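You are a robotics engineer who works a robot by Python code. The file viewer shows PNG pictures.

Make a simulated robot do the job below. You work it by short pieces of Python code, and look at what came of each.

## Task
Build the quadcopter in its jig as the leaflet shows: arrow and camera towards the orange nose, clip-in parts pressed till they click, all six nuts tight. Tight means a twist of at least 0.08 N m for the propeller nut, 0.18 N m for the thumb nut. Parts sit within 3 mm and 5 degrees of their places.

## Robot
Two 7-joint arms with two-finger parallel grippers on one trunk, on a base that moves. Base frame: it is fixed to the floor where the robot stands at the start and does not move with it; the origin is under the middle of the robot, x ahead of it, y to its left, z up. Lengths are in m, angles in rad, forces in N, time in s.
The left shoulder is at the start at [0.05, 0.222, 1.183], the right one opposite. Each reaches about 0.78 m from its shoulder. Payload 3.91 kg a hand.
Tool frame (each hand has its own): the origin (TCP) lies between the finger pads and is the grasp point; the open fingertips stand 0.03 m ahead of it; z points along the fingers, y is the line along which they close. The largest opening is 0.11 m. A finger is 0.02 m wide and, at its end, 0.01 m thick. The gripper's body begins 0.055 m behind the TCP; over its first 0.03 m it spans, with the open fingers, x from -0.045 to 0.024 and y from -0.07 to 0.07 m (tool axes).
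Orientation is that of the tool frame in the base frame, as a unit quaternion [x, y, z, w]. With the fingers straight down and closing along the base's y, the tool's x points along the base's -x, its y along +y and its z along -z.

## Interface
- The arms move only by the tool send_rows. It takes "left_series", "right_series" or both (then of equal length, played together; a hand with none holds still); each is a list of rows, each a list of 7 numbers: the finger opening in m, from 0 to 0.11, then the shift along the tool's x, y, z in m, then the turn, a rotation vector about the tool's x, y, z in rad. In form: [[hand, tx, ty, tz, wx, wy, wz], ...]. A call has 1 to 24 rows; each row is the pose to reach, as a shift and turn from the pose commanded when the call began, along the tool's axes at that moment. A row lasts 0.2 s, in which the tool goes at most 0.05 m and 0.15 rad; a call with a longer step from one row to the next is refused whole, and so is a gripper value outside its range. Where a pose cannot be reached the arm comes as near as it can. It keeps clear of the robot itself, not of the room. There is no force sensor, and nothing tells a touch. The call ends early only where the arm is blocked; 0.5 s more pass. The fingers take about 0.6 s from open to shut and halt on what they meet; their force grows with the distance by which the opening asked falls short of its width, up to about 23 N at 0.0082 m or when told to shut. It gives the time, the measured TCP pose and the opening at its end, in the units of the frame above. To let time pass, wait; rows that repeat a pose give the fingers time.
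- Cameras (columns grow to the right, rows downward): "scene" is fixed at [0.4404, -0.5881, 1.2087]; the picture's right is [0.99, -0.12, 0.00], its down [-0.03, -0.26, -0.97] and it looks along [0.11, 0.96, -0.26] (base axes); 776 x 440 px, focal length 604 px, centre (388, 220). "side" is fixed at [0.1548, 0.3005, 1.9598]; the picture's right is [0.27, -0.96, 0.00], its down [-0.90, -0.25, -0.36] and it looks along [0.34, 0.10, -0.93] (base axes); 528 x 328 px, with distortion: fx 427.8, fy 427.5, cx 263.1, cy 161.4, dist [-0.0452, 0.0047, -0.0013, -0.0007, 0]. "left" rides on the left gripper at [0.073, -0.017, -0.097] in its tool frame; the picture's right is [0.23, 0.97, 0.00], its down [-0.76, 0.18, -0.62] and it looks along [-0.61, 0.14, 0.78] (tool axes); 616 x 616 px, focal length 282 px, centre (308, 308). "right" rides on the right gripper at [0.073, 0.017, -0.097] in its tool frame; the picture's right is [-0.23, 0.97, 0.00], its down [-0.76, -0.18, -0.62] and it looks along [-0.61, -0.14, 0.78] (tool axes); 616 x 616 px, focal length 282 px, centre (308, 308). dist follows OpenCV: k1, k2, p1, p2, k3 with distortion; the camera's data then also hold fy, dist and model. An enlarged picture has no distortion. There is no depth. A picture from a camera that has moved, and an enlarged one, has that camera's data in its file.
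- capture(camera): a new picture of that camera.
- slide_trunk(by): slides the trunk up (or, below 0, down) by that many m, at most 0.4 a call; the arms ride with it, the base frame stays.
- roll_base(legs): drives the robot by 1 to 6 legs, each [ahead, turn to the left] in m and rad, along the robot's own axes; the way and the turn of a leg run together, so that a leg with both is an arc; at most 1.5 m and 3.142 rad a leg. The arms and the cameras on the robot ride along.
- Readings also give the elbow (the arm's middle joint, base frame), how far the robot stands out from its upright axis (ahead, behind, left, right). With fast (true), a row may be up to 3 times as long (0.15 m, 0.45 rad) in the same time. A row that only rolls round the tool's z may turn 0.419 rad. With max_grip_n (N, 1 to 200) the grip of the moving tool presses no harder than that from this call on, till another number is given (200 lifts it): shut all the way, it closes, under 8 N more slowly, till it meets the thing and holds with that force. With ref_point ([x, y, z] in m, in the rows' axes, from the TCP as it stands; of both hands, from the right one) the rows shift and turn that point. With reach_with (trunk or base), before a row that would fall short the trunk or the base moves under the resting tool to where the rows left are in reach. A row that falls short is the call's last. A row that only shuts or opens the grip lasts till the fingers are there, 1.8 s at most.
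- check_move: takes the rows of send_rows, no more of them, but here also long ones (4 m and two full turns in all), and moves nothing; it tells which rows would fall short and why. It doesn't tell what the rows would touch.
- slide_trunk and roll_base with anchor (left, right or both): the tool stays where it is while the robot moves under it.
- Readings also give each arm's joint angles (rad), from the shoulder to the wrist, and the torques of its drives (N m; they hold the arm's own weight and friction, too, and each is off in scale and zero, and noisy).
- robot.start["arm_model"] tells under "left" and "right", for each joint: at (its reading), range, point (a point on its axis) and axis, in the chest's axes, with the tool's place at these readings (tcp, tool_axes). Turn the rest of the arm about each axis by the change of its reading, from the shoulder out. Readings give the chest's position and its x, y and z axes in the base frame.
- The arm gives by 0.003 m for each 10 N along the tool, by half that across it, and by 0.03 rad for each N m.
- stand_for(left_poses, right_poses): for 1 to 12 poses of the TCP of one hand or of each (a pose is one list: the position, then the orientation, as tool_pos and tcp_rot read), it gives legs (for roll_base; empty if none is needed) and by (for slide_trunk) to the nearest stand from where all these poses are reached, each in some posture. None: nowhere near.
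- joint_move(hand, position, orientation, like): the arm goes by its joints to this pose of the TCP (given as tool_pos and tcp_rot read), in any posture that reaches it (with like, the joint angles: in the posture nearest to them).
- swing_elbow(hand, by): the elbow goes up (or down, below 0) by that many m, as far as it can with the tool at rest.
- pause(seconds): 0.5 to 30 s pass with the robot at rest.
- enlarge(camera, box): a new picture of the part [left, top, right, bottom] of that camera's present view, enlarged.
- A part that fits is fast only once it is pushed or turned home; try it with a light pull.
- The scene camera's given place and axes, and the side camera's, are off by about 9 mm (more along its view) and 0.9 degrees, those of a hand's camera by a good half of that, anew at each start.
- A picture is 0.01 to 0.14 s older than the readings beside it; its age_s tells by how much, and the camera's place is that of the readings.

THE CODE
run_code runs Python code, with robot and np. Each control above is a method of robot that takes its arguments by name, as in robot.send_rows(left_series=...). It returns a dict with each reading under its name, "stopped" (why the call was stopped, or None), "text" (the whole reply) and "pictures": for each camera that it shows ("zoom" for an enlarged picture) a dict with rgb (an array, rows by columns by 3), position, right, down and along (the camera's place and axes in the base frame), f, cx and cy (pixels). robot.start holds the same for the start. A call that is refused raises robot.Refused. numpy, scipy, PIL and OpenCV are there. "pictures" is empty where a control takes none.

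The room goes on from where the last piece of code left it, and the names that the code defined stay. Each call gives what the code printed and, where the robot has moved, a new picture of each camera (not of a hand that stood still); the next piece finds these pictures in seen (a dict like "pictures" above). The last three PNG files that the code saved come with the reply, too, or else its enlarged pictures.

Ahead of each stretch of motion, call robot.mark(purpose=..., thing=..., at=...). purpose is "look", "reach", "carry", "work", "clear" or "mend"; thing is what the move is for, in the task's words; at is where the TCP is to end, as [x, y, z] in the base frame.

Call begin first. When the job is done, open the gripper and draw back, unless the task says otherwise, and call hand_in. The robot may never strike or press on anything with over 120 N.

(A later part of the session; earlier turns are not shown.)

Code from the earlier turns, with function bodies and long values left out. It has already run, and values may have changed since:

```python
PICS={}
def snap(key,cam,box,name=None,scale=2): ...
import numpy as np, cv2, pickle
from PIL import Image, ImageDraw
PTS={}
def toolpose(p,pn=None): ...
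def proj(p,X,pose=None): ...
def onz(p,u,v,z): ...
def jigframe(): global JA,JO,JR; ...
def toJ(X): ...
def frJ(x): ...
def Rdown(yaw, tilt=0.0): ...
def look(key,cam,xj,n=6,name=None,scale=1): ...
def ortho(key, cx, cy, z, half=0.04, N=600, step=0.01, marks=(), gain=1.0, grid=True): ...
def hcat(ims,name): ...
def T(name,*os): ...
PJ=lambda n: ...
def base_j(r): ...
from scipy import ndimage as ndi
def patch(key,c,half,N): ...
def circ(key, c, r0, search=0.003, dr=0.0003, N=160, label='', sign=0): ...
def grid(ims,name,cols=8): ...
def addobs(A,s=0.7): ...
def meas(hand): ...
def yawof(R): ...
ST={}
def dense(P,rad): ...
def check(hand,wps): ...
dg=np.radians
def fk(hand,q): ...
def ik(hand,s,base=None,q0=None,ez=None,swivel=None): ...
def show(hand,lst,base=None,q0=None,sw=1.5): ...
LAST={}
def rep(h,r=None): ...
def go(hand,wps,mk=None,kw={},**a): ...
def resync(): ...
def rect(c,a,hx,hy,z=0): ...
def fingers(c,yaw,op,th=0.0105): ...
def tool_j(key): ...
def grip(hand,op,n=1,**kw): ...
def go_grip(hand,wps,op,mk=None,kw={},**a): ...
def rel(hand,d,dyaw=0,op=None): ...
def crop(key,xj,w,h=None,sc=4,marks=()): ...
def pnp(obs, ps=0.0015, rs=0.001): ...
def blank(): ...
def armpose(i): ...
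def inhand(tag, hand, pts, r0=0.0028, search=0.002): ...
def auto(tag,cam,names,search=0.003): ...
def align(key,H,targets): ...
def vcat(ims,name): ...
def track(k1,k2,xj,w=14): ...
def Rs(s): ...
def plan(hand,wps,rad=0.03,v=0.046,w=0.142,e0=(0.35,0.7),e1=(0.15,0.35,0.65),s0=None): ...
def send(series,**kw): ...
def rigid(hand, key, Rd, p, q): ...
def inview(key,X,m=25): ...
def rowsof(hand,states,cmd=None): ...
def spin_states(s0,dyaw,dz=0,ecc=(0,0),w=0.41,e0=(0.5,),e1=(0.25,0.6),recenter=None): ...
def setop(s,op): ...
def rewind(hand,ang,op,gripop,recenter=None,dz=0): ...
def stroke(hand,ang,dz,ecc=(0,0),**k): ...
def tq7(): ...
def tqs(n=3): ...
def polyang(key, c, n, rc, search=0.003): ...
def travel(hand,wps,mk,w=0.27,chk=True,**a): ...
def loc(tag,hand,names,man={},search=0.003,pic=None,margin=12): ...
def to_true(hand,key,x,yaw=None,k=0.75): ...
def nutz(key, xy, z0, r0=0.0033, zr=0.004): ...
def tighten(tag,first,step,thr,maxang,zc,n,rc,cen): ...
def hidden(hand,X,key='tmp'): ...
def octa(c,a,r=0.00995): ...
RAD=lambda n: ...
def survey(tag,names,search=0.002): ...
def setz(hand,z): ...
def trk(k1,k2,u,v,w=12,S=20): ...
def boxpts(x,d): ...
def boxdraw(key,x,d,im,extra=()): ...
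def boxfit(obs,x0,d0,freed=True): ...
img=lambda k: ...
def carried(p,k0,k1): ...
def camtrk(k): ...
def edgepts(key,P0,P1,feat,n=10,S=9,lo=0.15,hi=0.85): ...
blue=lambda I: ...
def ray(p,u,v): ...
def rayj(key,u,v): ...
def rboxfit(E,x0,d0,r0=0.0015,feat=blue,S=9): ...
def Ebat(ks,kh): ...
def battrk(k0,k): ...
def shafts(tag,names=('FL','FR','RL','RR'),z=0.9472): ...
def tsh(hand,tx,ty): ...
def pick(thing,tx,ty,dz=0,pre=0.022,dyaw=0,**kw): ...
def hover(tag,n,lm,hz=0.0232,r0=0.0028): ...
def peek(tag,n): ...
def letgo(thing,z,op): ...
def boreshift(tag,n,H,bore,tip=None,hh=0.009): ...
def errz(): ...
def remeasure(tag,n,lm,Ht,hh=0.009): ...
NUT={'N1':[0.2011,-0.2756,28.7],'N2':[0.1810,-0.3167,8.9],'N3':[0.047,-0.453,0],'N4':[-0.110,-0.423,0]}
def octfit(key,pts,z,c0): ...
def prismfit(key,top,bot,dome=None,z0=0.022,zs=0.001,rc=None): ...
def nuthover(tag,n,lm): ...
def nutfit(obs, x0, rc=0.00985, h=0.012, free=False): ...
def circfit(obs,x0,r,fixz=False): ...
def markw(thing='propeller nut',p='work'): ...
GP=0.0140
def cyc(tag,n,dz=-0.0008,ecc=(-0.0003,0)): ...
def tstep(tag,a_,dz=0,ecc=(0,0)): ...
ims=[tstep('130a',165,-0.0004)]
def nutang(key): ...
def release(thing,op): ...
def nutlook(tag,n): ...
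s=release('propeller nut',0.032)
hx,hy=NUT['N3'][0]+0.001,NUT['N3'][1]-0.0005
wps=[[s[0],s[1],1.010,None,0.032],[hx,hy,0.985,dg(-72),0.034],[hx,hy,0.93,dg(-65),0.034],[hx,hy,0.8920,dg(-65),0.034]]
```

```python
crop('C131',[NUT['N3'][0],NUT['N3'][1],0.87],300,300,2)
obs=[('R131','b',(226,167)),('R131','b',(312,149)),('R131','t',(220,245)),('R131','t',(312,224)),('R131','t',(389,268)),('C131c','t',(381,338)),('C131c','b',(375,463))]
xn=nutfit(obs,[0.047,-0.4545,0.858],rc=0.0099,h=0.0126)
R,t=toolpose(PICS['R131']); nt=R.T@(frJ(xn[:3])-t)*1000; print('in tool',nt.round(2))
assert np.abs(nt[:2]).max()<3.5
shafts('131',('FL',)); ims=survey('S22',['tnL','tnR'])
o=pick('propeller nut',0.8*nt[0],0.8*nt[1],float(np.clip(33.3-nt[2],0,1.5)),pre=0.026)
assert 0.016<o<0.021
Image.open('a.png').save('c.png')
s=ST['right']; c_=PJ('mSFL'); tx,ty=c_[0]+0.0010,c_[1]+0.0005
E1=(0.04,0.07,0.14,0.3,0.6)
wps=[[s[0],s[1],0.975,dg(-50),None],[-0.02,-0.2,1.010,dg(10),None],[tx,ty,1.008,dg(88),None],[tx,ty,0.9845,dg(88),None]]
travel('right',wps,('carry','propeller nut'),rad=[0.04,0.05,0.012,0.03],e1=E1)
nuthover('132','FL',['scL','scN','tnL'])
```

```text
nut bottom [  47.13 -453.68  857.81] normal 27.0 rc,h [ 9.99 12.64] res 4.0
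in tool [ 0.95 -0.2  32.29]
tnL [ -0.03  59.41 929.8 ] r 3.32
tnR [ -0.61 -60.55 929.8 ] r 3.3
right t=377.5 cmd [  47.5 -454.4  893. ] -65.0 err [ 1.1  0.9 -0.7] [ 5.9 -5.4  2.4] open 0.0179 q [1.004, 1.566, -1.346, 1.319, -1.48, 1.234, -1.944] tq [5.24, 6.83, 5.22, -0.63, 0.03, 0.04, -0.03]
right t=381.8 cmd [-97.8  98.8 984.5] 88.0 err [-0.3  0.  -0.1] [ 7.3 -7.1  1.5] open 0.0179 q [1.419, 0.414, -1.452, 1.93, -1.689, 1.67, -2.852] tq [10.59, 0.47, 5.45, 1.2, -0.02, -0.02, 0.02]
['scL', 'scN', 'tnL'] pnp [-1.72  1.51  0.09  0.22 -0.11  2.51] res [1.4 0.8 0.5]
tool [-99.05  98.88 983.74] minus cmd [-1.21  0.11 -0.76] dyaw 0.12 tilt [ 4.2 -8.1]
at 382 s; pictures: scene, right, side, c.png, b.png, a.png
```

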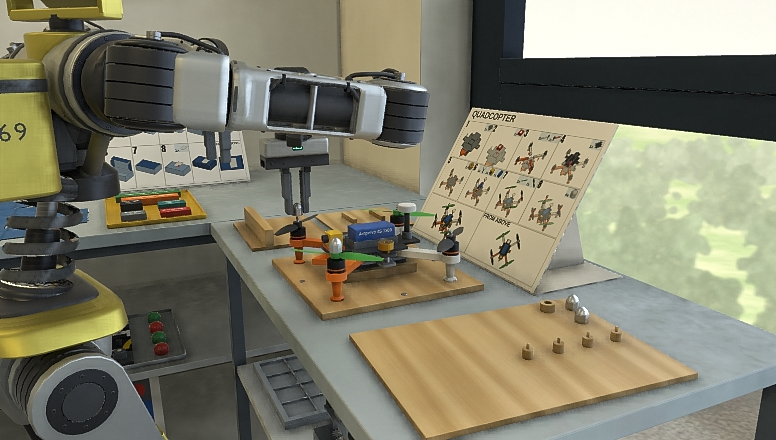

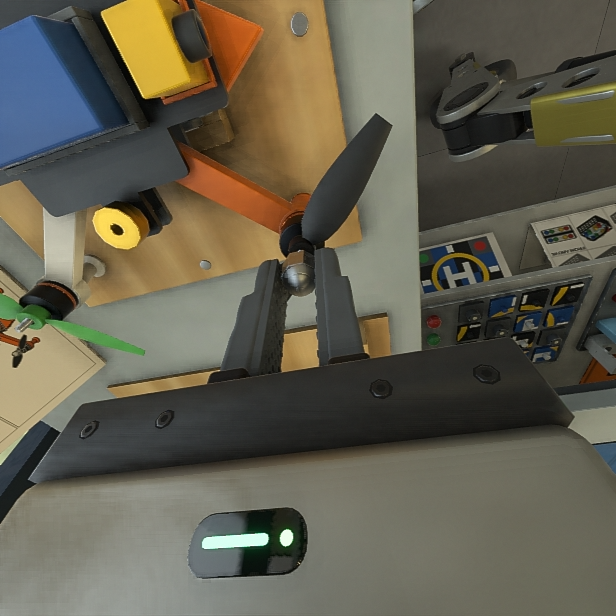

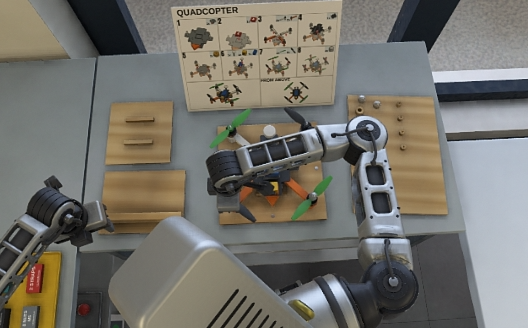

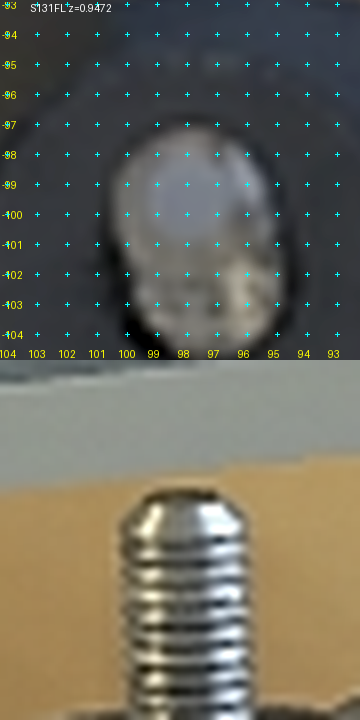

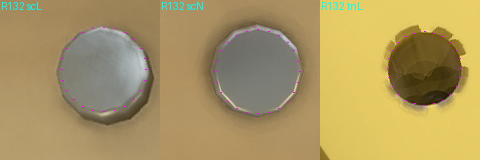

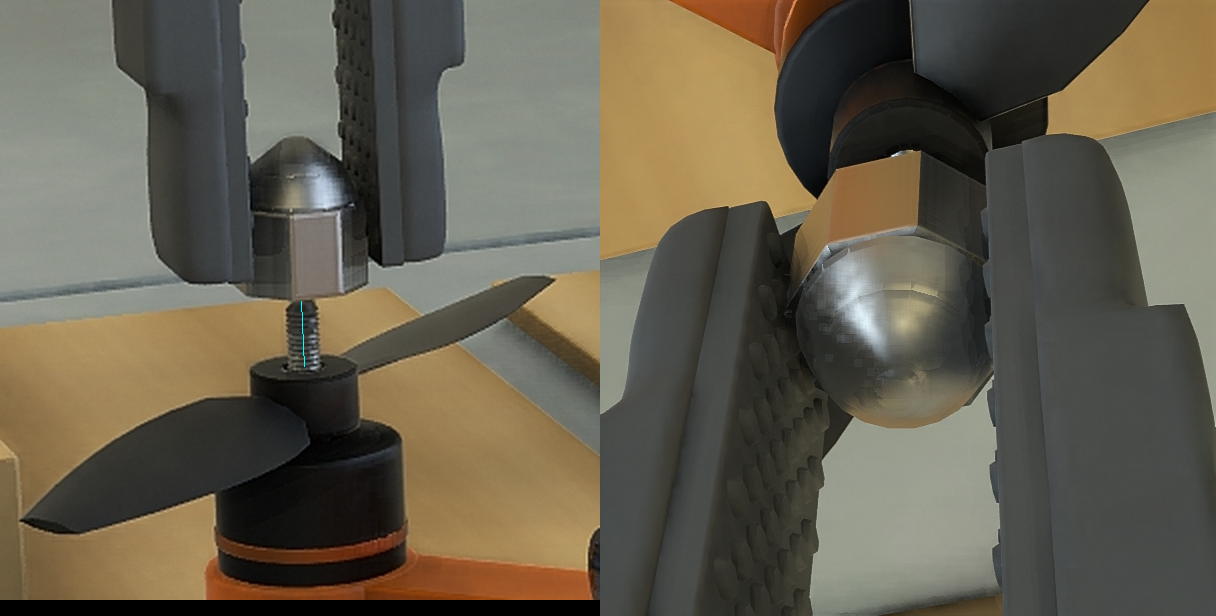

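```python
def setshaft(n,tag,xy,tip):
    us=proj('S'+tag[0]+n,frJ([xy[0]/1000,xy[1]/1000,0.9472])); c_=toJ(onz('S'+tag[0]+n,*us,0.9477))
    a,d=rayj('C'+tag[1]+'c',*tip); e=a+d*((c_-a)@d)-c_; print('side',(c_*1000).round(2),'scene correction',(e*1000).round(2)); return c_+[e[0],e[1],0]
crop('C132',PJ('mSFL'),300,300,2)
obs=[('R132','b',(236,168)),('R132','b',(321,150)),('R132','t',(229,245)),('R132','t',(319,226)),('C132c','t',(290,215)),('C132c','t',(340,210)),('C132c','b',(293,299)),('C132c','b',(344,295))]
xn=nutfit(obs,[-0.099,0.099,0.9505],rc=0.01,h=0.01265)
R,t=toolpose(PICS['R132']); Nt=R.T@(frJ(xn[:3])-t); print('in tool',(Nt*1000).round(2))
c_=setshaft('FL',('131','132'),(-99.4,97.9),(301.5,302)); print('shift',((c_-xn[:3])*1000).round(2))
hub=circfit([('R132',p_,0,None) for p_ in[(232,165),(242,132),(268,108),(305,98),(350,108),(376,130),(387,155)]],[-0.0995,0.098,0.9378],0.0075,True)
mot=circfit([('R132',p_,0,None) for p_ in[(176,115),(186,160),(215,193),(190,62),(446,125)]],[-0.0995,0.098,0.9262],0.014,True)
CS=c_
```

```text
nut bottom [-98.9   98.56 950.47] normal 43.2 rc,h [ 9.99 12.67] res 1.7
in tool [ 0.46  0.1  33.27]
side [-99.54  97.87 947.7 ] scene correction [ 0.47 -0.12  0.08]
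shift [-0.17 -0.81 -2.77]
circle [-99.46  97.47 937.8 ] [ 0.1  0.3  0.1 -0.3 -0.1  0.4  0.1  0. ]
circle [-99.48  97.72 926.17] [-0.2  1.6 -3.4 -4.5 -5.4 -0.5]
at 382 s; pictures: none, as the robot has not moved
```

```python
PTS['mSFL']=frJ([-0.0992,0.0977,0.9477])
def nutin(tag,n,lm,Nt,d):
    ztip=ST['right'][2]+d[2]/1000
    go('right',[rel('right',[d[0],d[1],-0.8]),rel('right',[d[0],d[1],d[2]-3.5])],('carry','propeller nut'),v=0.003,rad=0.0005,e0=(0.5,))
    nuthover(tag+'a',n,lm); R,t=toolpose(PICS['R'+tag+'a']); B=toJ(t+R@Nt); print('nut bottom',(B*1000).round(2))
    if B[2]<0.9458:
        go('right',[rel('right',[0,0,(0.9394-B[2])*1000])],('carry','propeller nut'),v=0.003,e0=(0.6,))
        nuthover(tag+'b',n,lm); R,t=toolpose(PICS['R'+tag+'b']); B=toJ(t+R@Nt); print('nut bottom',(B*1000).round(2))
        print(LAST['r']['text'].split('right joints allow')[1][:45])
nutin('133','FL',['scL','scN','tnL'],Nt,[-0.3,-0.8,-2.77])
```

```text
right t=382.9 cmd [-98.1  98.  978.2] 88.0 err [-0.  -2.   0.1] [ 7.3 -7.1  1.5] open 0.0179 q [1.41, 0.421, -1.459, 1.936, -1.7, 1.662, -2.852] tq [10.83, -0.27, 5.33, 1.02, 0.08, 0.19, 0.0]
['scL', 'scN', 'tnL'] pnp [-0.67  1.13  0.53  0.22 -0.23  1.8 ] res [1.4 0.7 0.6]
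tool [-99.13  97.07 978.23] minus cmd [-0.99 -0.89  0.  ] dyaw 0.12 tilt [ 5.3 -6.5]
nut bottom [-99.03  96.8  944.96]
right t=384.0 cmd [-98.1  98.  972.7] 88.0 err [-2.1 -1.8  1.4] [ 5.7 -8.2  1.5] open 0.0179 q [1.403, 0.417, -1.466, 1.934, -1.709, 1.658, -2.85] tq [8.82, -0.15, 4.03, 0.65, -0.04, -0.11, -0.01]
['scL', 'scN', 'tnL'] pnp [-1.06  2.49  0.83 -0.31  0.28  0.34] res [1.1 0.1 0.6]
tool [-99.81  97.52 974.89] minus cmd [-1.67 -0.45  2.23] dyaw 0.05 tilt [ 2.6 -7.5]
nut bottom [-99.68  97.15 941.63]
 a turn about the tool's z of: [5.934, -0.175
at 384 s; pictures: scene, right, side, b.png, a.png
```

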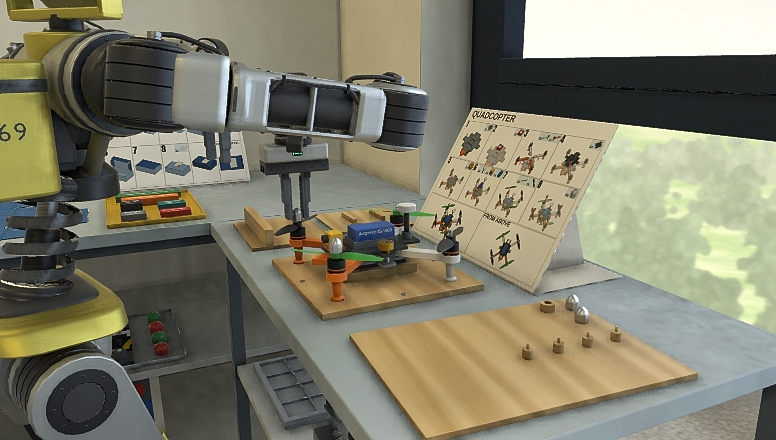

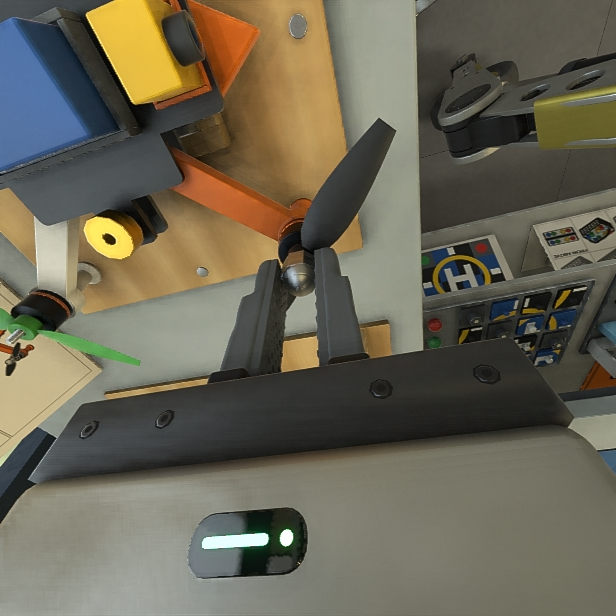

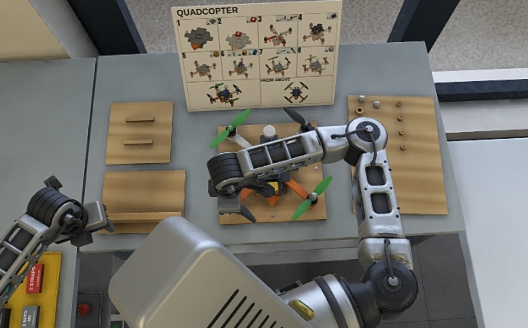

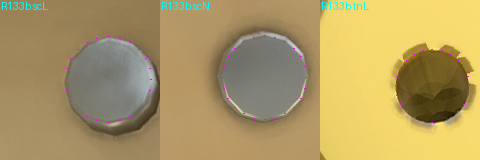

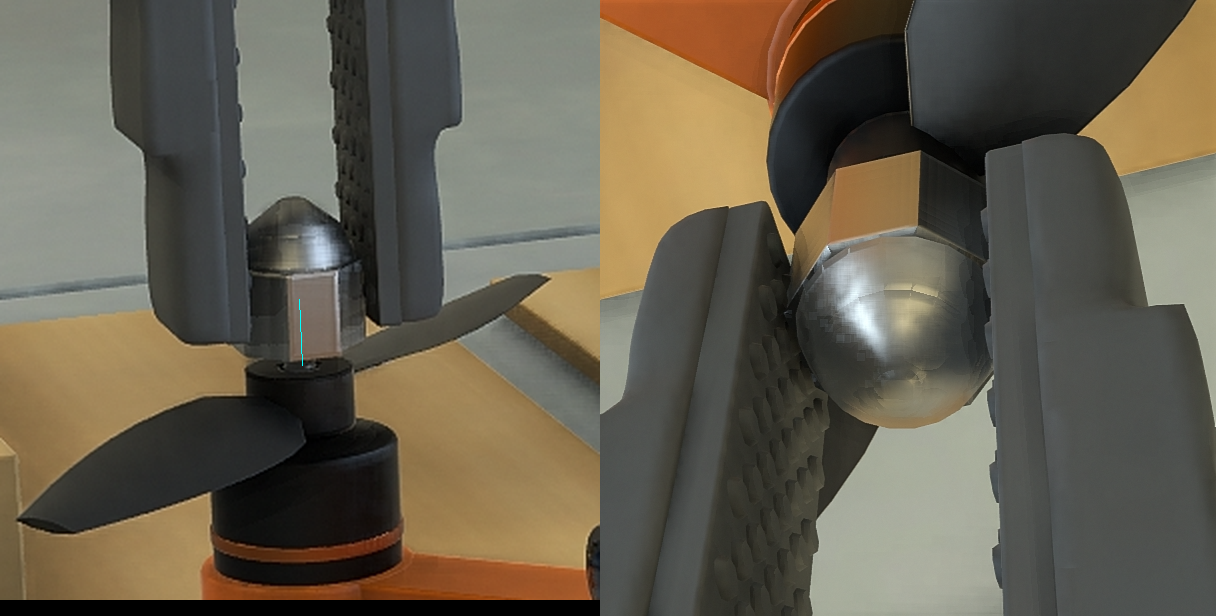

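```python
def first(tag,n,Nt,a_=327):
    markw(); stroke('right',dg(a_),-0.0007,Nt[:2]); look('C'+tag+'e','scene',PJ('mS'+n),6)
    rewind('right',dg(315),0.030,GP,recenter=tsh('right',Nt[0],Nt[1]),dz=0.0016)
    look('C'+tag,'scene',PJ('mS'+n),6); snap('R'+tag,'right',[250,225,353,328],None,1)
first('134','FL',Nt)
hcat([crop(k,PJ('mSFL'),130,200,3) for k in('C133b','C134e','C134')]+[img('R134')],'a.png')
```

```text
right t=387.8 cmd [-98.4  98.  972. ] -239.0 err [-1.3 -0.6  2. ] [ 1.8 -4.1 -0.9] open 0.0179 q [1.283, 0.396, -1.333, 1.932, -1.785, 1.775, 2.841] tq [8.67, -0.59, 4.66, 1.98, 0.19, -0.44, 0.06]
right t=392.2 cmd [-98.3  97.5 973.6] 76.0 err [-1.6 -0.4  0.8] [ 3.7 -2.6  6.3] open 0.0183 q [1.48, 0.422, -1.543, 1.932, -1.655, 1.59, -2.639] tq [10.92, 0.46, 5.85, 0.71, 0.18, -0.05, -0.04]
at 392 s; pictures: scene, right, side, a.png
```

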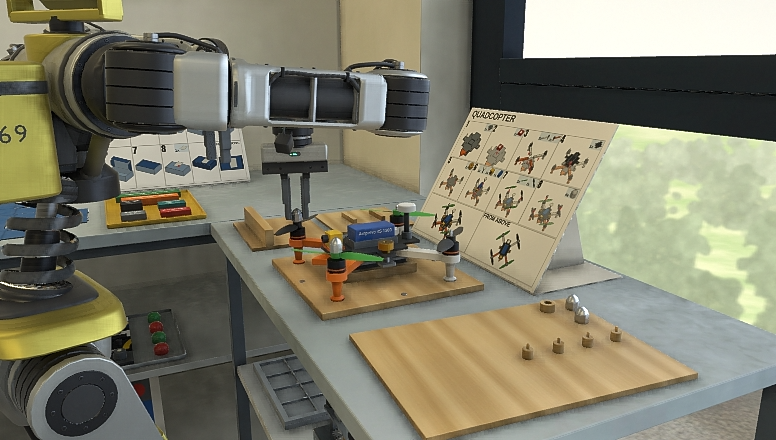

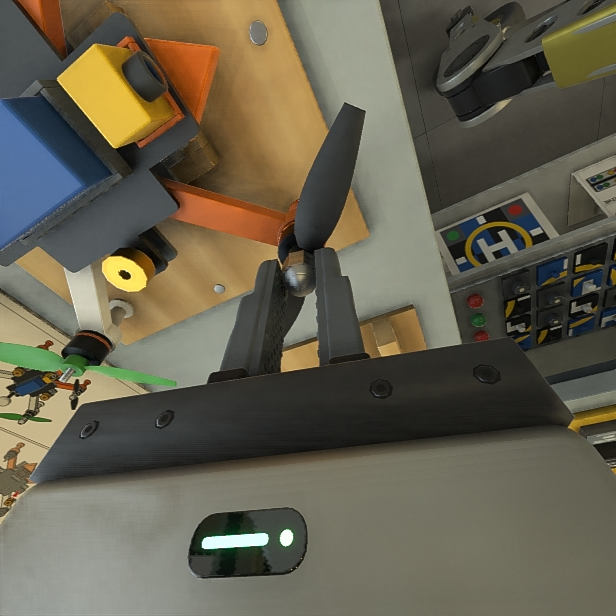

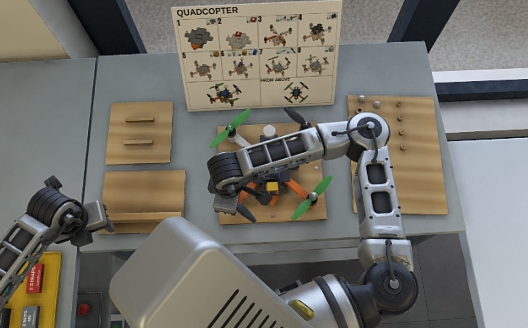

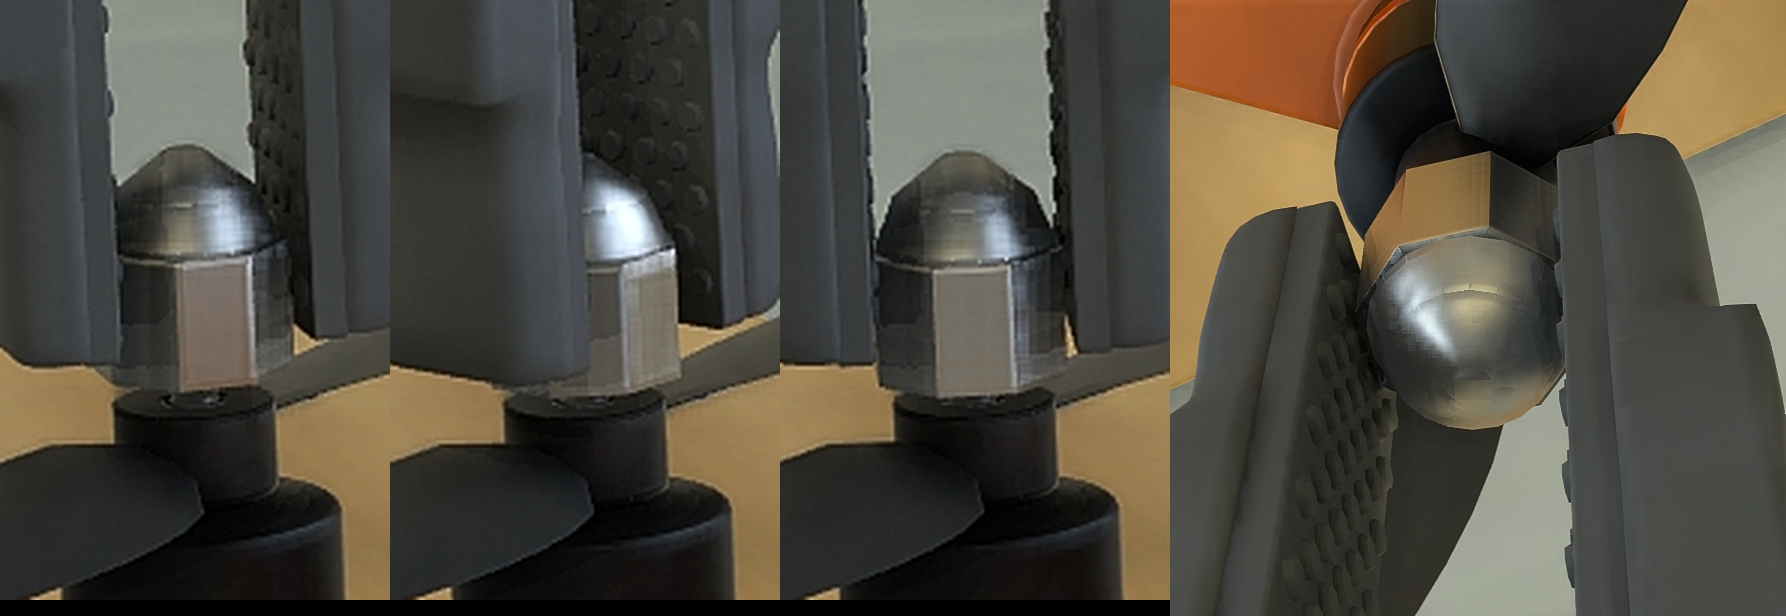

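```python
GP=0.0135
def rundown(tag,n,ecc=(0.0003,0)):
    cyc(tag+'a',n,ecc=ecc); cyc(tag+'b',n,ecc=ecc)
    markw(); stroke('right',dg(315),-0.0008,ecc); print('end torque',tq7(),LAST['r']['right_opening'])
    rewind('right',dg(225),0.030,GP,dz=0.0001)
    look('C'+tag+'c','scene',PJ('mS'+n),6); snap('R'+tag+'c','right',[250,225,353,328],None,1)
    hcat([crop('C'+tag+k,PJ('mS'+n),130,200,3) for k in 'abc']+[img('R'+tag+'c')],'a.png')
rundown('135','FL')
```

```text
right t=395.8 cmd [-98.5  97.5 972.8] -239.0 err [-0.3 -1.3  0.2] [-1.  -4.4 -0.9] open 0.0183 q [1.276, 0.396, -1.332, 1.934, -1.792, 1.78, 2.84] tq [10.16, -0.48, 5.28, 1.18, 0.0, 0.09, 0.05]
right t=400.1 cmd [-98.5  97.5 972.9] 76.0 err [-0.4 -1.3 -0.4] [ 5.6 -6.1 -0.7] open 0.0178 q [1.477, 0.426, -1.55, 1.937, -1.663, 1.58, -2.63] tq [10.57, -0.06, 5.59, 0.87, 0.11, -0.08, 0.03]
135a end torque 0.05 opening 0.0183
right t=403.7 cmd [-98.7  97.4 972.1] -239.0 err [-2.1 -0.3  1.9] [ 0.9 -8.4  1. ] open 0.0183 q [1.288, 0.4, -1.347, 1.936, -1.785, 1.765, 2.841] tq [10.42, 0.09, 5.62, 1.8, -0.06, -0.02, -0.03]
right t=408.0 cmd [-98.7  97.4 972.2] 76.0 err [-2.1 -2.2  0.5] [ 0.1 -4.5  3.5] open 0.0183 q [1.484, 0.422, -1.555, 1.936, -1.656, 1.58, -2.632] tq [10.6, -0.22, 5.64, 0.8, 0.03, -0.06, 0.0]
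135b end torque -0.03 opening 0.0183
right t=411.7 cmd [-98.9  97.4 971.4] -239.0 err [-1.3 -1.7  0.6] [ 1.8 -4.1 -0.9] open 0.0183 q [1.293, 0.4, -1.351, 1.932, -1.78, 1.759, 2.841] tq [10.89, 0.22, 5.82, 2.18, 0.04, -0.13, 0.05]
end torque 0.05 0.0183
right t=415.2 cmd [-98.9  97.4 971.5] -14.0 err [-1.7 -1.9  1. ] [ 5.2 -3.6  5.6] open 0.018 q [1.449, 0.422, -1.515, 1.936, -1.679, 1.613, -1.068] tq [10.57, 0.2, 5.56, 0.77, 0.05, 0.22, 0.04]
at 415 s; pictures: scene, right, side, a.png
```

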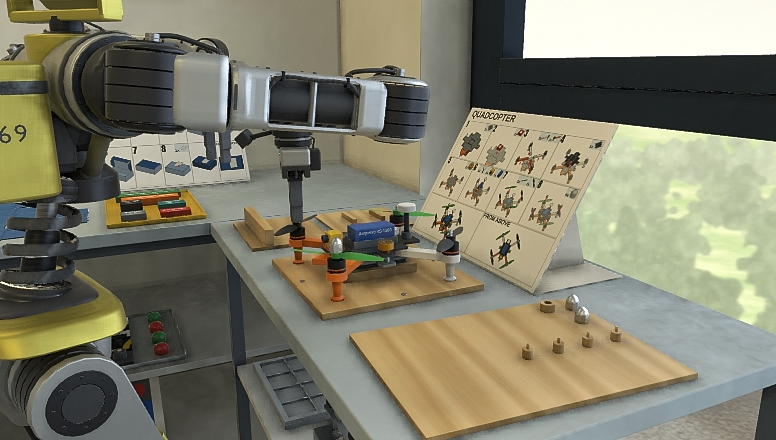

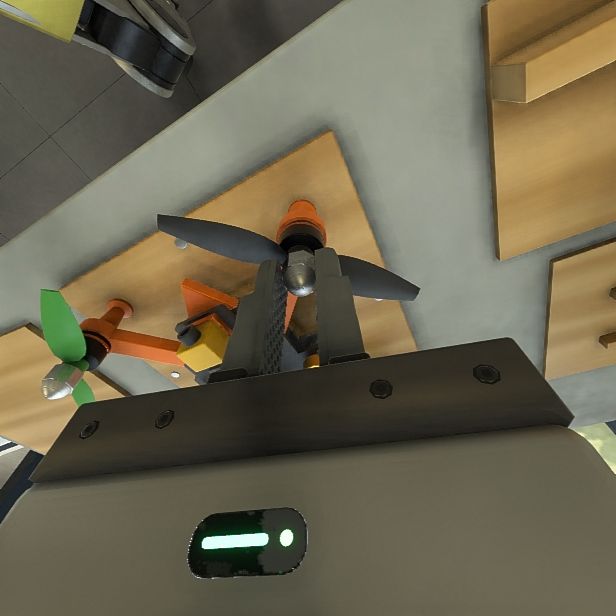

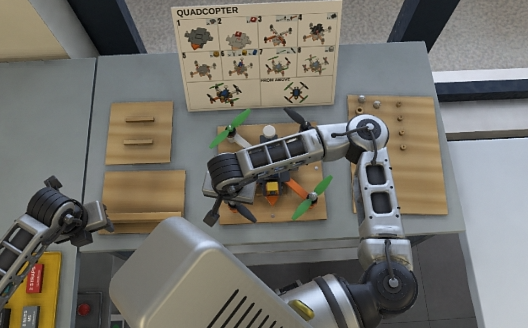

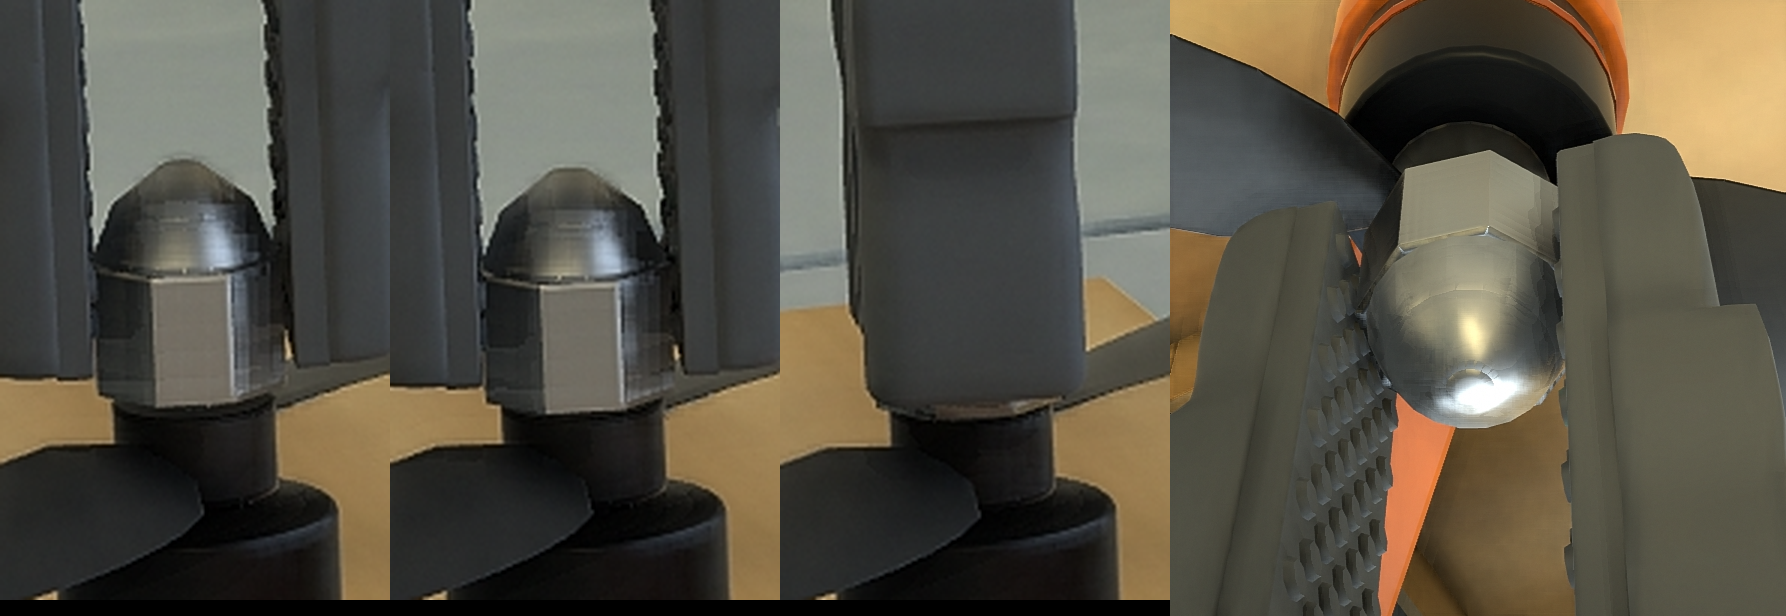

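```python
ims=[tstep('136a',170,-0.0004)]
ims.append(tstep('136b',18))
if LAST['r']['right_opening']<0.0186: ims.append(tstep('136c',20))
hcat(ims,'a.png')
```

```text
right t=417.4 cmd [-98.9  97.4 971.1] -184.0 err [-1.2 -0.2  1. ] [-0.8 -3.9  1.9] open 0.0179 q [1.337, 0.405, -1.401, 1.927, -1.751, 1.717, 1.887] tq [10.29, -0.39, 5.62, 0.97, -0.03, 0.01, 0.14]
136a torque 0.14 opening 0.0179
right t=418.1 cmd [-98.9  97.4 971.1] -202.0 err [-2.1 -1.6  1.2] [ 7.3 -9.1  1.2] open 0.0193 q [1.319, 0.408, -1.382, 1.939, -1.768, 1.728, 2.203] tq [10.46, 0.8, 5.47, 1.56, 0.11, 0.31, 0.16]
136b torque 0.16 opening 0.0193
at 418 s; pictures: scene, right, side, a.png
```

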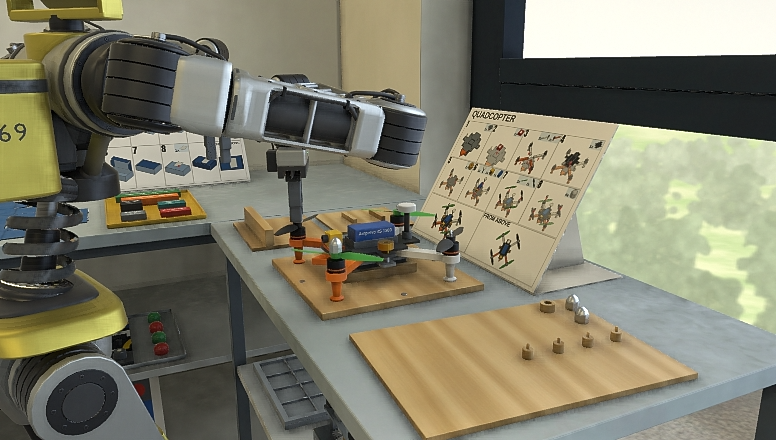

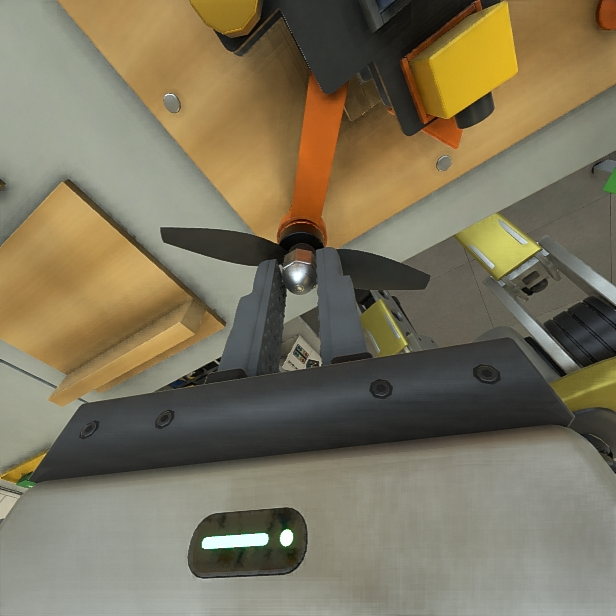

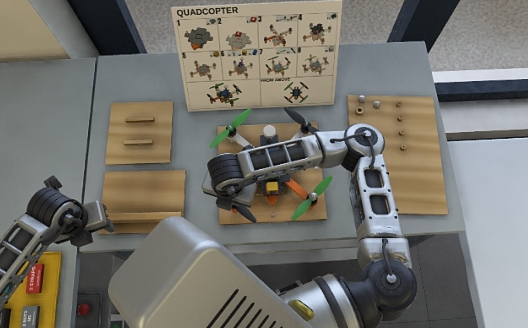

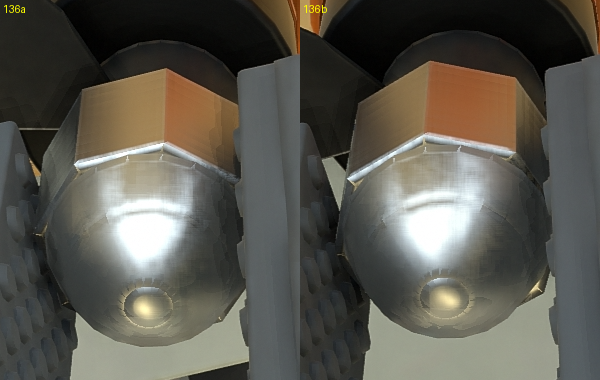

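```python
snap('C137a','scene',[500,255,580,300],None,1); snap('C137b','scene',[580,105,660,150],None,1)
snap('S137a','side',[305,85,375,128],None,1); snap('S137b','side',[305,0,375,43],None,1)
o=Image.new('RGB',(776*2,440+328))
o.paste(img('C137a'),(0,0)); o.paste(img('C137b'),(776,0)); o.paste(img('S137a'),(0,440)); o.paste(img('S137b'),(776,440)); o.save('a.png')
look('S137h','side',[0.18,-0.285,0.87],5); ortho('S137h',0.18,-0.285,0.870,0.05,600,0.01).save('b.png')
```

```text
at 418 s; pictures: a.png, b.png
```

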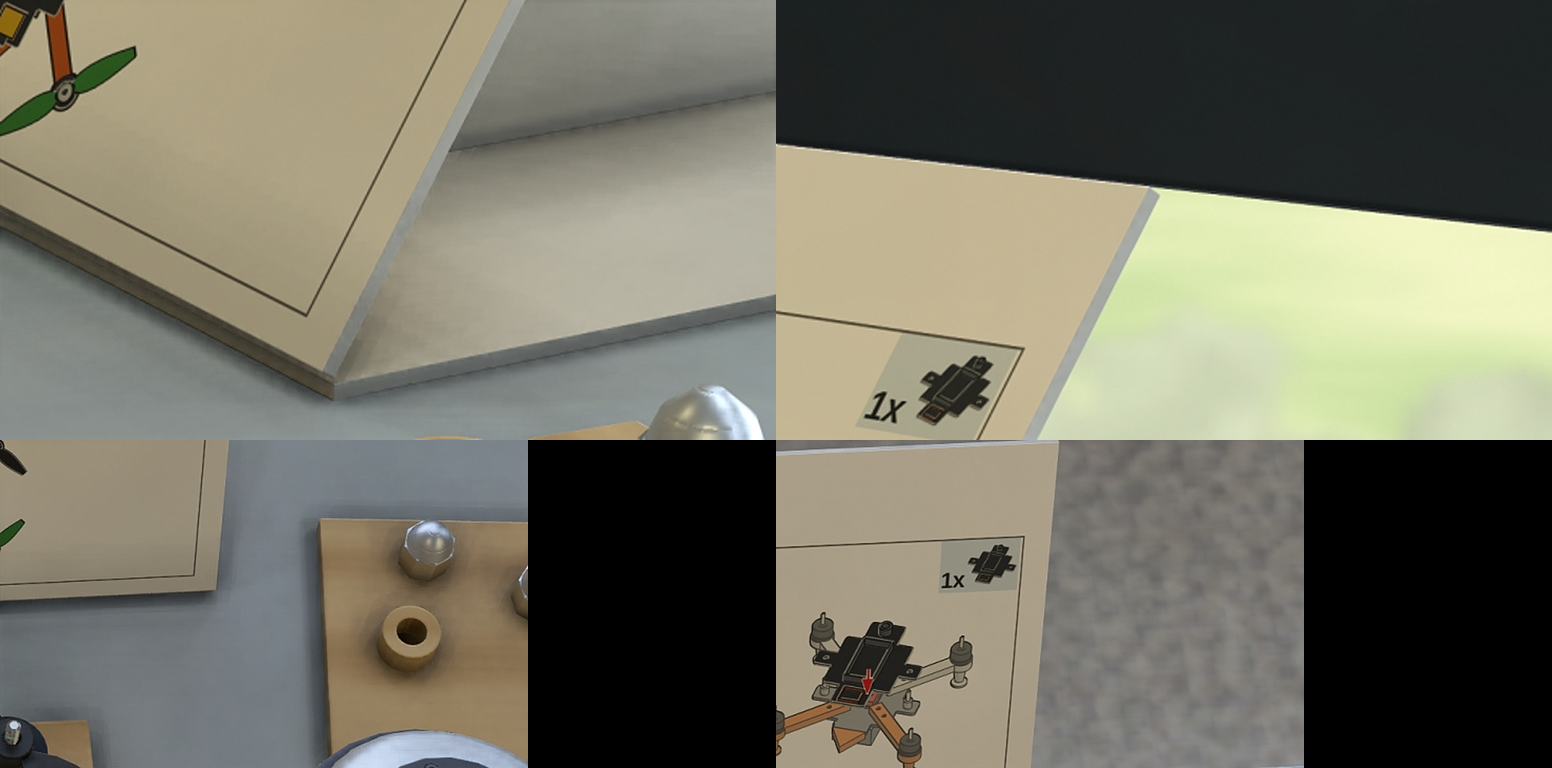

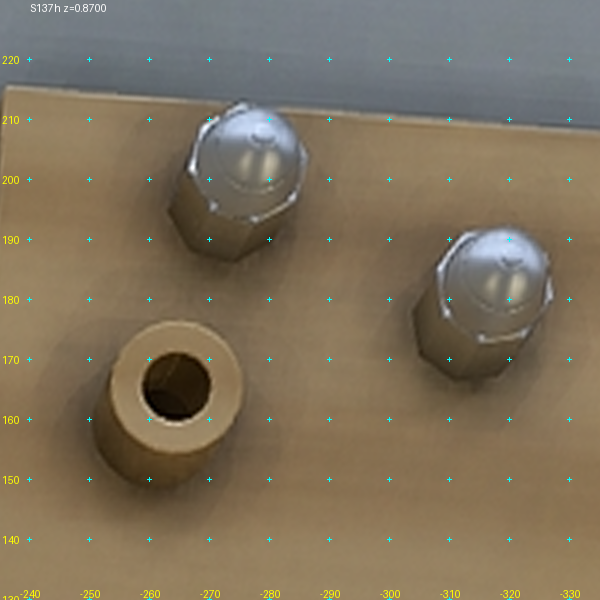

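```python
L0=T('leaflet foot',('C137a',323,372),('S137a',216,589-440)); L1=T('leaflet top',('C137b',1149-776,187),('S137b',1058-776,444-440))
Ldir=np.array([np.sin(dg(-1.0))*0,1.0,0])
def leafdist(P):
    e=L1-L0; Ln=np.linalg.norm(e); e=e/Ln; w_=Ldir-e*(Ldir@e); w_/=np.linalg.norm(w_); d=P-L0
    a=np.clip(d@e,0,Ln); b=np.clip(d@w_,0,0.45); return np.linalg.norm(d-a[:,None]*e-b[:,None]*w_,axis=1)
gx_,gy_,gz_=np.meshgrid(np.linspace(-0.05,0.03,9),np.linspace(-0.072,0.072,13),np.linspace(-0.055,-0.125,6)); BODY=np.c_[gx_.ravel(),gy_.ravel(),gz_.ravel()]
gx_,gy_,gz_=np.meshgrid(np.linspace(0.06,0.12,5),np.linspace(-0.01,0.045,5),np.linspace(-0.08,-0.15,5)); CAMB=np.c_[gx_.ravel(),gy_.ravel(),gz_.ravel()]
def clear(s):
    R=JR.T@Rdown(s[3]); return [round(float(leafdist(np.array(s[:3])+B@R.T).min())*1000) for B in (BODY,CAMB)]
def fclear(c,yaw,op,obs):
    out=[]
    for o_,r_ in obs:
        d=np.array(o_)-np.array(c[:2]); lx=abs(d@[np.cos(yaw),np.sin(yaw)]); ly=abs(d@[-np.sin(yaw),np.cos(yaw)])
        out.append(round((np.hypot(max(lx-0.01,0),max(ly-op/2-0.0125,0,op/2-ly))-r_)*1000,1))
    return out
HOLD=([0.1645,-0.2645],0.011)
for n,others in(('N2',[HOLD,(NUT['N1'][:2],0.01)]),('N1',[HOLD])):
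    for k in range(-7,1):
        y=NUT[n][2]+45*k; print(n,round(y),'leaflet',clear([NUT[n][0],NUT[n][1],0.892,dg(y)]),'fingers',fclear(NUT[n],dg(y),0.032,others))
for p_ in([0.099,0.099],[0.099,-0.099]): print(np.min([clear([p_[0],p_[1],0.971,dg(y)]) for y in range(0,360,10)],0))
```

```text
leaflet foot [ 194.8 -195.6  855.5] [0.25, 0.25]
leaflet top [ 344.3 -195.4 1114.8] [0.01, 0.01]
N2 -306 leaflet [83, 195] fingers [np.float64(16.3), np.float64(26.0)]
N2 -261 leaflet [61, 187] fingers [np.float64(33.8), np.float64(17.5)]
N2 -216 leaflet [62, 150] fingers [np.float64(23.3), np.float64(6.6)]
N2 -171 leaflet [62, 93] fingers [np.float64(14.6), np.float64(8.5)]
N2 -126 leaflet [101, 24] fingers [np.float64(16.3), np.float64(26.0)]
N2 -81 leaflet [80, 47] fingers [np.float64(33.8), np.float64(17.5)]
N2 -36 leaflet [62, 102] fingers [np.float64(23.3), np.float64(6.6)]
N2 9 leaflet [49, 154] fingers [np.float64(14.6), np.float64(8.5)]
N1 -286 leaflet [40, 152] fingers [np.float64(-1.3)]
N1 -241 leaflet [7, 129] fingers [np.float64(6.3)]
N1 -196 leaflet [18, 87] fingers [np.float64(21.3)]
N1 -151 leaflet [44, 14] fingers [np.float64(5.8)]
N1 -106 leaflet [59, 1] fingers [np.float64(-1.3)]
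N1 -61 leaflet [19, 44] fingers [np.float64(6.3)]
N1 -16 leaflet [18, 94] fingers [np.float64(21.3)]
N1 29 leaflet [26, 136] fingers [np.float64(5.8)]
[92 70]
[92 70]
at 418 s; pictures: none, as the robot has not moved
```

```python
s=release('propeller nut',0.032)
hx,hy=NUT['N2'][0]+0.0005,NUT['N2'][1]-0.0005
wps=[[s[0],s[1],1.012,None,0.032],[0.02,-0.13,1.012,dg(-140),0.032],[hx,hy,0.985,dg(-84),0.032],[hx,hy,0.93,dg(-81.1),0.032],[hx,hy,0.8925,dg(-81.1),0.032]]
rad=[0.012,0.06,0.04,0.015,0.03]
print('leaflet clearance',np.min([clear(x) for x in plan('right',wps,rad=rad,w=0.3)],0))
assert np.min([clear(x) for x in plan('right',wps,rad=rad,w=0.3)])>25
travel('right',wps,('reach','propeller nut'),rad=rad,w=0.3)
nutlook('138','N2')
look('C138b','scene',PJ('mSFL'),6); crop('C138b',PJ('mSFL'),300,300,2).save('b.png')
```

```text
right t=418.6 cmd [-98.9  97.4 971.1] -202.0 err [-0.7 -1.4  0.6] [ 7.3 -9.1  1.2] open 0.0324 q [1.318, 0.41, -1.382, 1.937, -1.766, 1.728, 2.199] tq [11.34, -0.07, 5.5, 1.38, 0.01, 0.03, -0.03]
leaflet clearance [81 47]
right t=422.4 cmd [ 181.5 -317.2  892.5] -81.1 err [-1.9  1.1 -0. ] [ 7.9 -6.4  3.2] open 0.0324 q [1.229, 0.995, -1.342, 0.867, -1.669, 1.398, -1.545] tq [10.94, 4.17, 4.41, 0.74, 0.09, -0.05, -0.04]
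[ 178.94 -315.58  892.65] -80.95
at 422 s; pictures: scene, right, side, a.png, b.png
```

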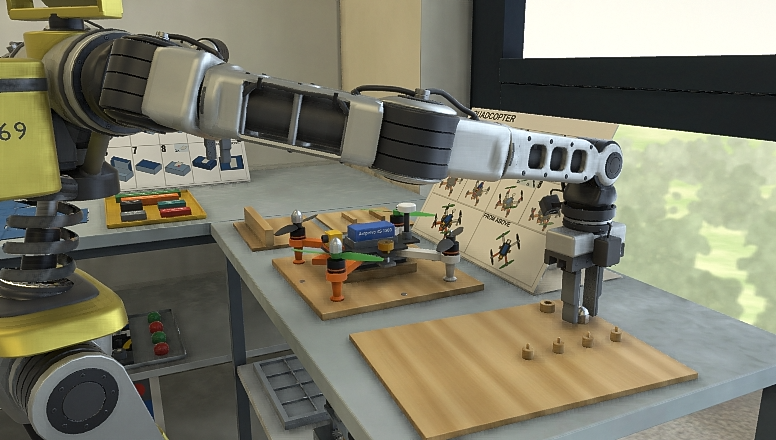

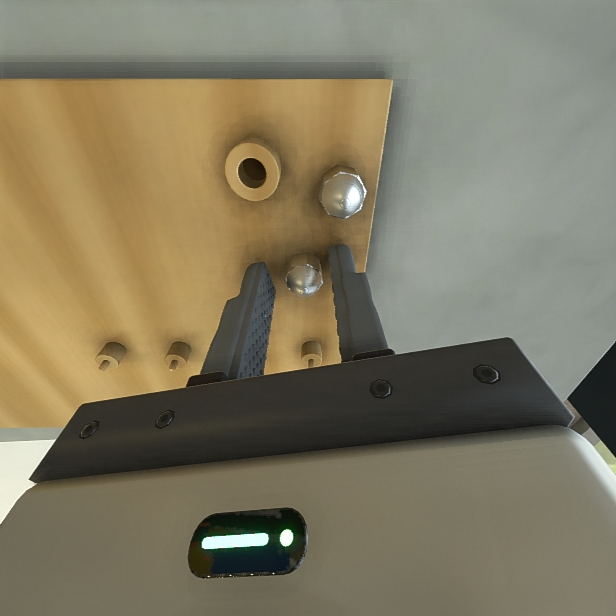

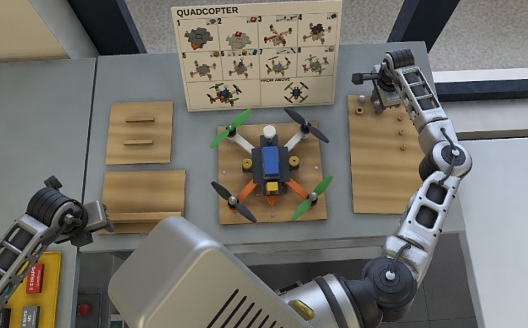

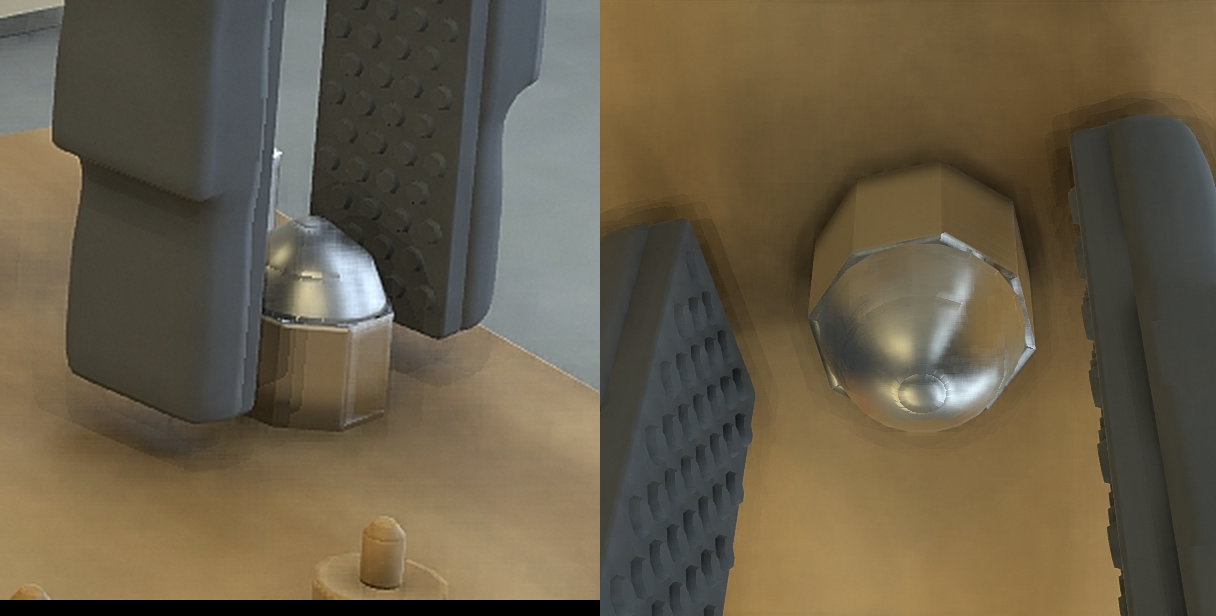

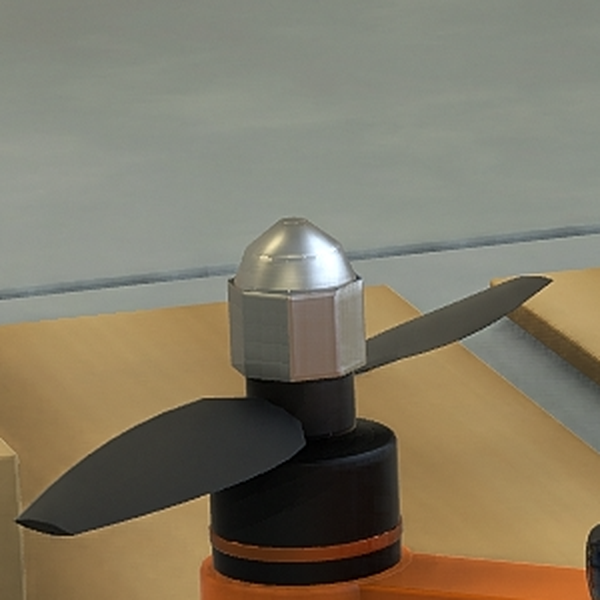

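```python
crop('C138',[NUT['N2'][0],NUT['N2'][1],0.87],300,300,2)
obs=[('R138','b',(259,180)),('R138','b',(341,163)),('R138','t',(252,255)),('R138','t',(342,235)),('R138','t',(417,275)),('C138c','t',(347,327)),('C138c','b',(343,430))]
xn=nutfit(obs,[0.181,-0.3167,0.858],rc=0.01,h=0.01265)
R,t=toolpose(PICS['R138']); nt=R.T@(frJ(xn[:3])-t)*1000; print('in tool',nt.round(2))
assert np.abs(nt[:2]).max()<3.5
shafts('138',('RL',)); Image.open('a.png').save('c.png'); ims=survey('S23',['tnL','tnR'])
o=pick('propeller nut',0.7*nt[0],0.7*nt[1],float(np.clip(33.3-nt[2],-1.5,1.5)),pre=0.026)
assert 0.016<o<0.021
s=ST['right']; c_=PJ('mSRL'); tx,ty=c_[0]+0.0012,c_[1]+0.0003
wps=[[s[0],s[1],0.985,dg(-65),None],[0.135,-0.12,1.020,dg(-10),None],[tx+0.006,ty-0.02,1.020,dg(44),None],[tx,ty,1.008,dg(47),None],[tx,ty,0.9840,dg(47),None]]
rad=[0.04,0.05,0.01,0.008,0.03]
cl=np.min([clear(x) for x in plan('right',wps,rad=rad,w=0.27)],0); print('leaflet clearance',cl); assert cl.min()>25
travel('right',wps,('carry','propeller nut'),rad=rad,e1=E1)
nuthover('139','RL',['scL','scF','tnL'])
```

```text
nut bottom [ 181.01 -316.81  858.31] normal 10.5 rc,h [ 9.97 12.66] res 2.7
in tool [-1.7   1.61 34.34]
tnL [ -0.36  59.65 929.8 ] r 3.31
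tnR [ -0.56 -60.35 929.8 ] r 3.27
right t=423.1 cmd [ 182.8 -318.2  891.5] -81.1 err [-1.2  0.8  2.3] [ 6.4 -7.7  3.2] open 0.0177 q [1.23, 0.99, -1.34, 0.852, -1.669, 1.398, -1.553] tq [10.86, 3.85, 3.94, 1.03, -0.01, -0.07, 0.08]
leaflet clearance [57 57]
right t=426.7 cmd [100.3  99.2 984. ] 47.0 err [-1.1  0.7  2.8] [  6.8 -10.7   1.9] open 0.0177 q [1.463, 0.302, -1.408, 1.114, -1.728, 1.632, -2.84] tq [14.65, 0.59, 5.16, 1.21, 0.06, -0.06, -0.04]
['scL', 'scF'] pnp [ 0.26  2.33  0.37  0.09 -0.03  0.2 ] res [0.1 0.2]
tool [ 98.26 101.73 987.13] minus cmd [-2.05  2.56  3.13] dyaw -0.03 tilt [ 6.3 -9.6]
at 427 s; pictures: scene, right, side, c.png, b.png, a.png
```

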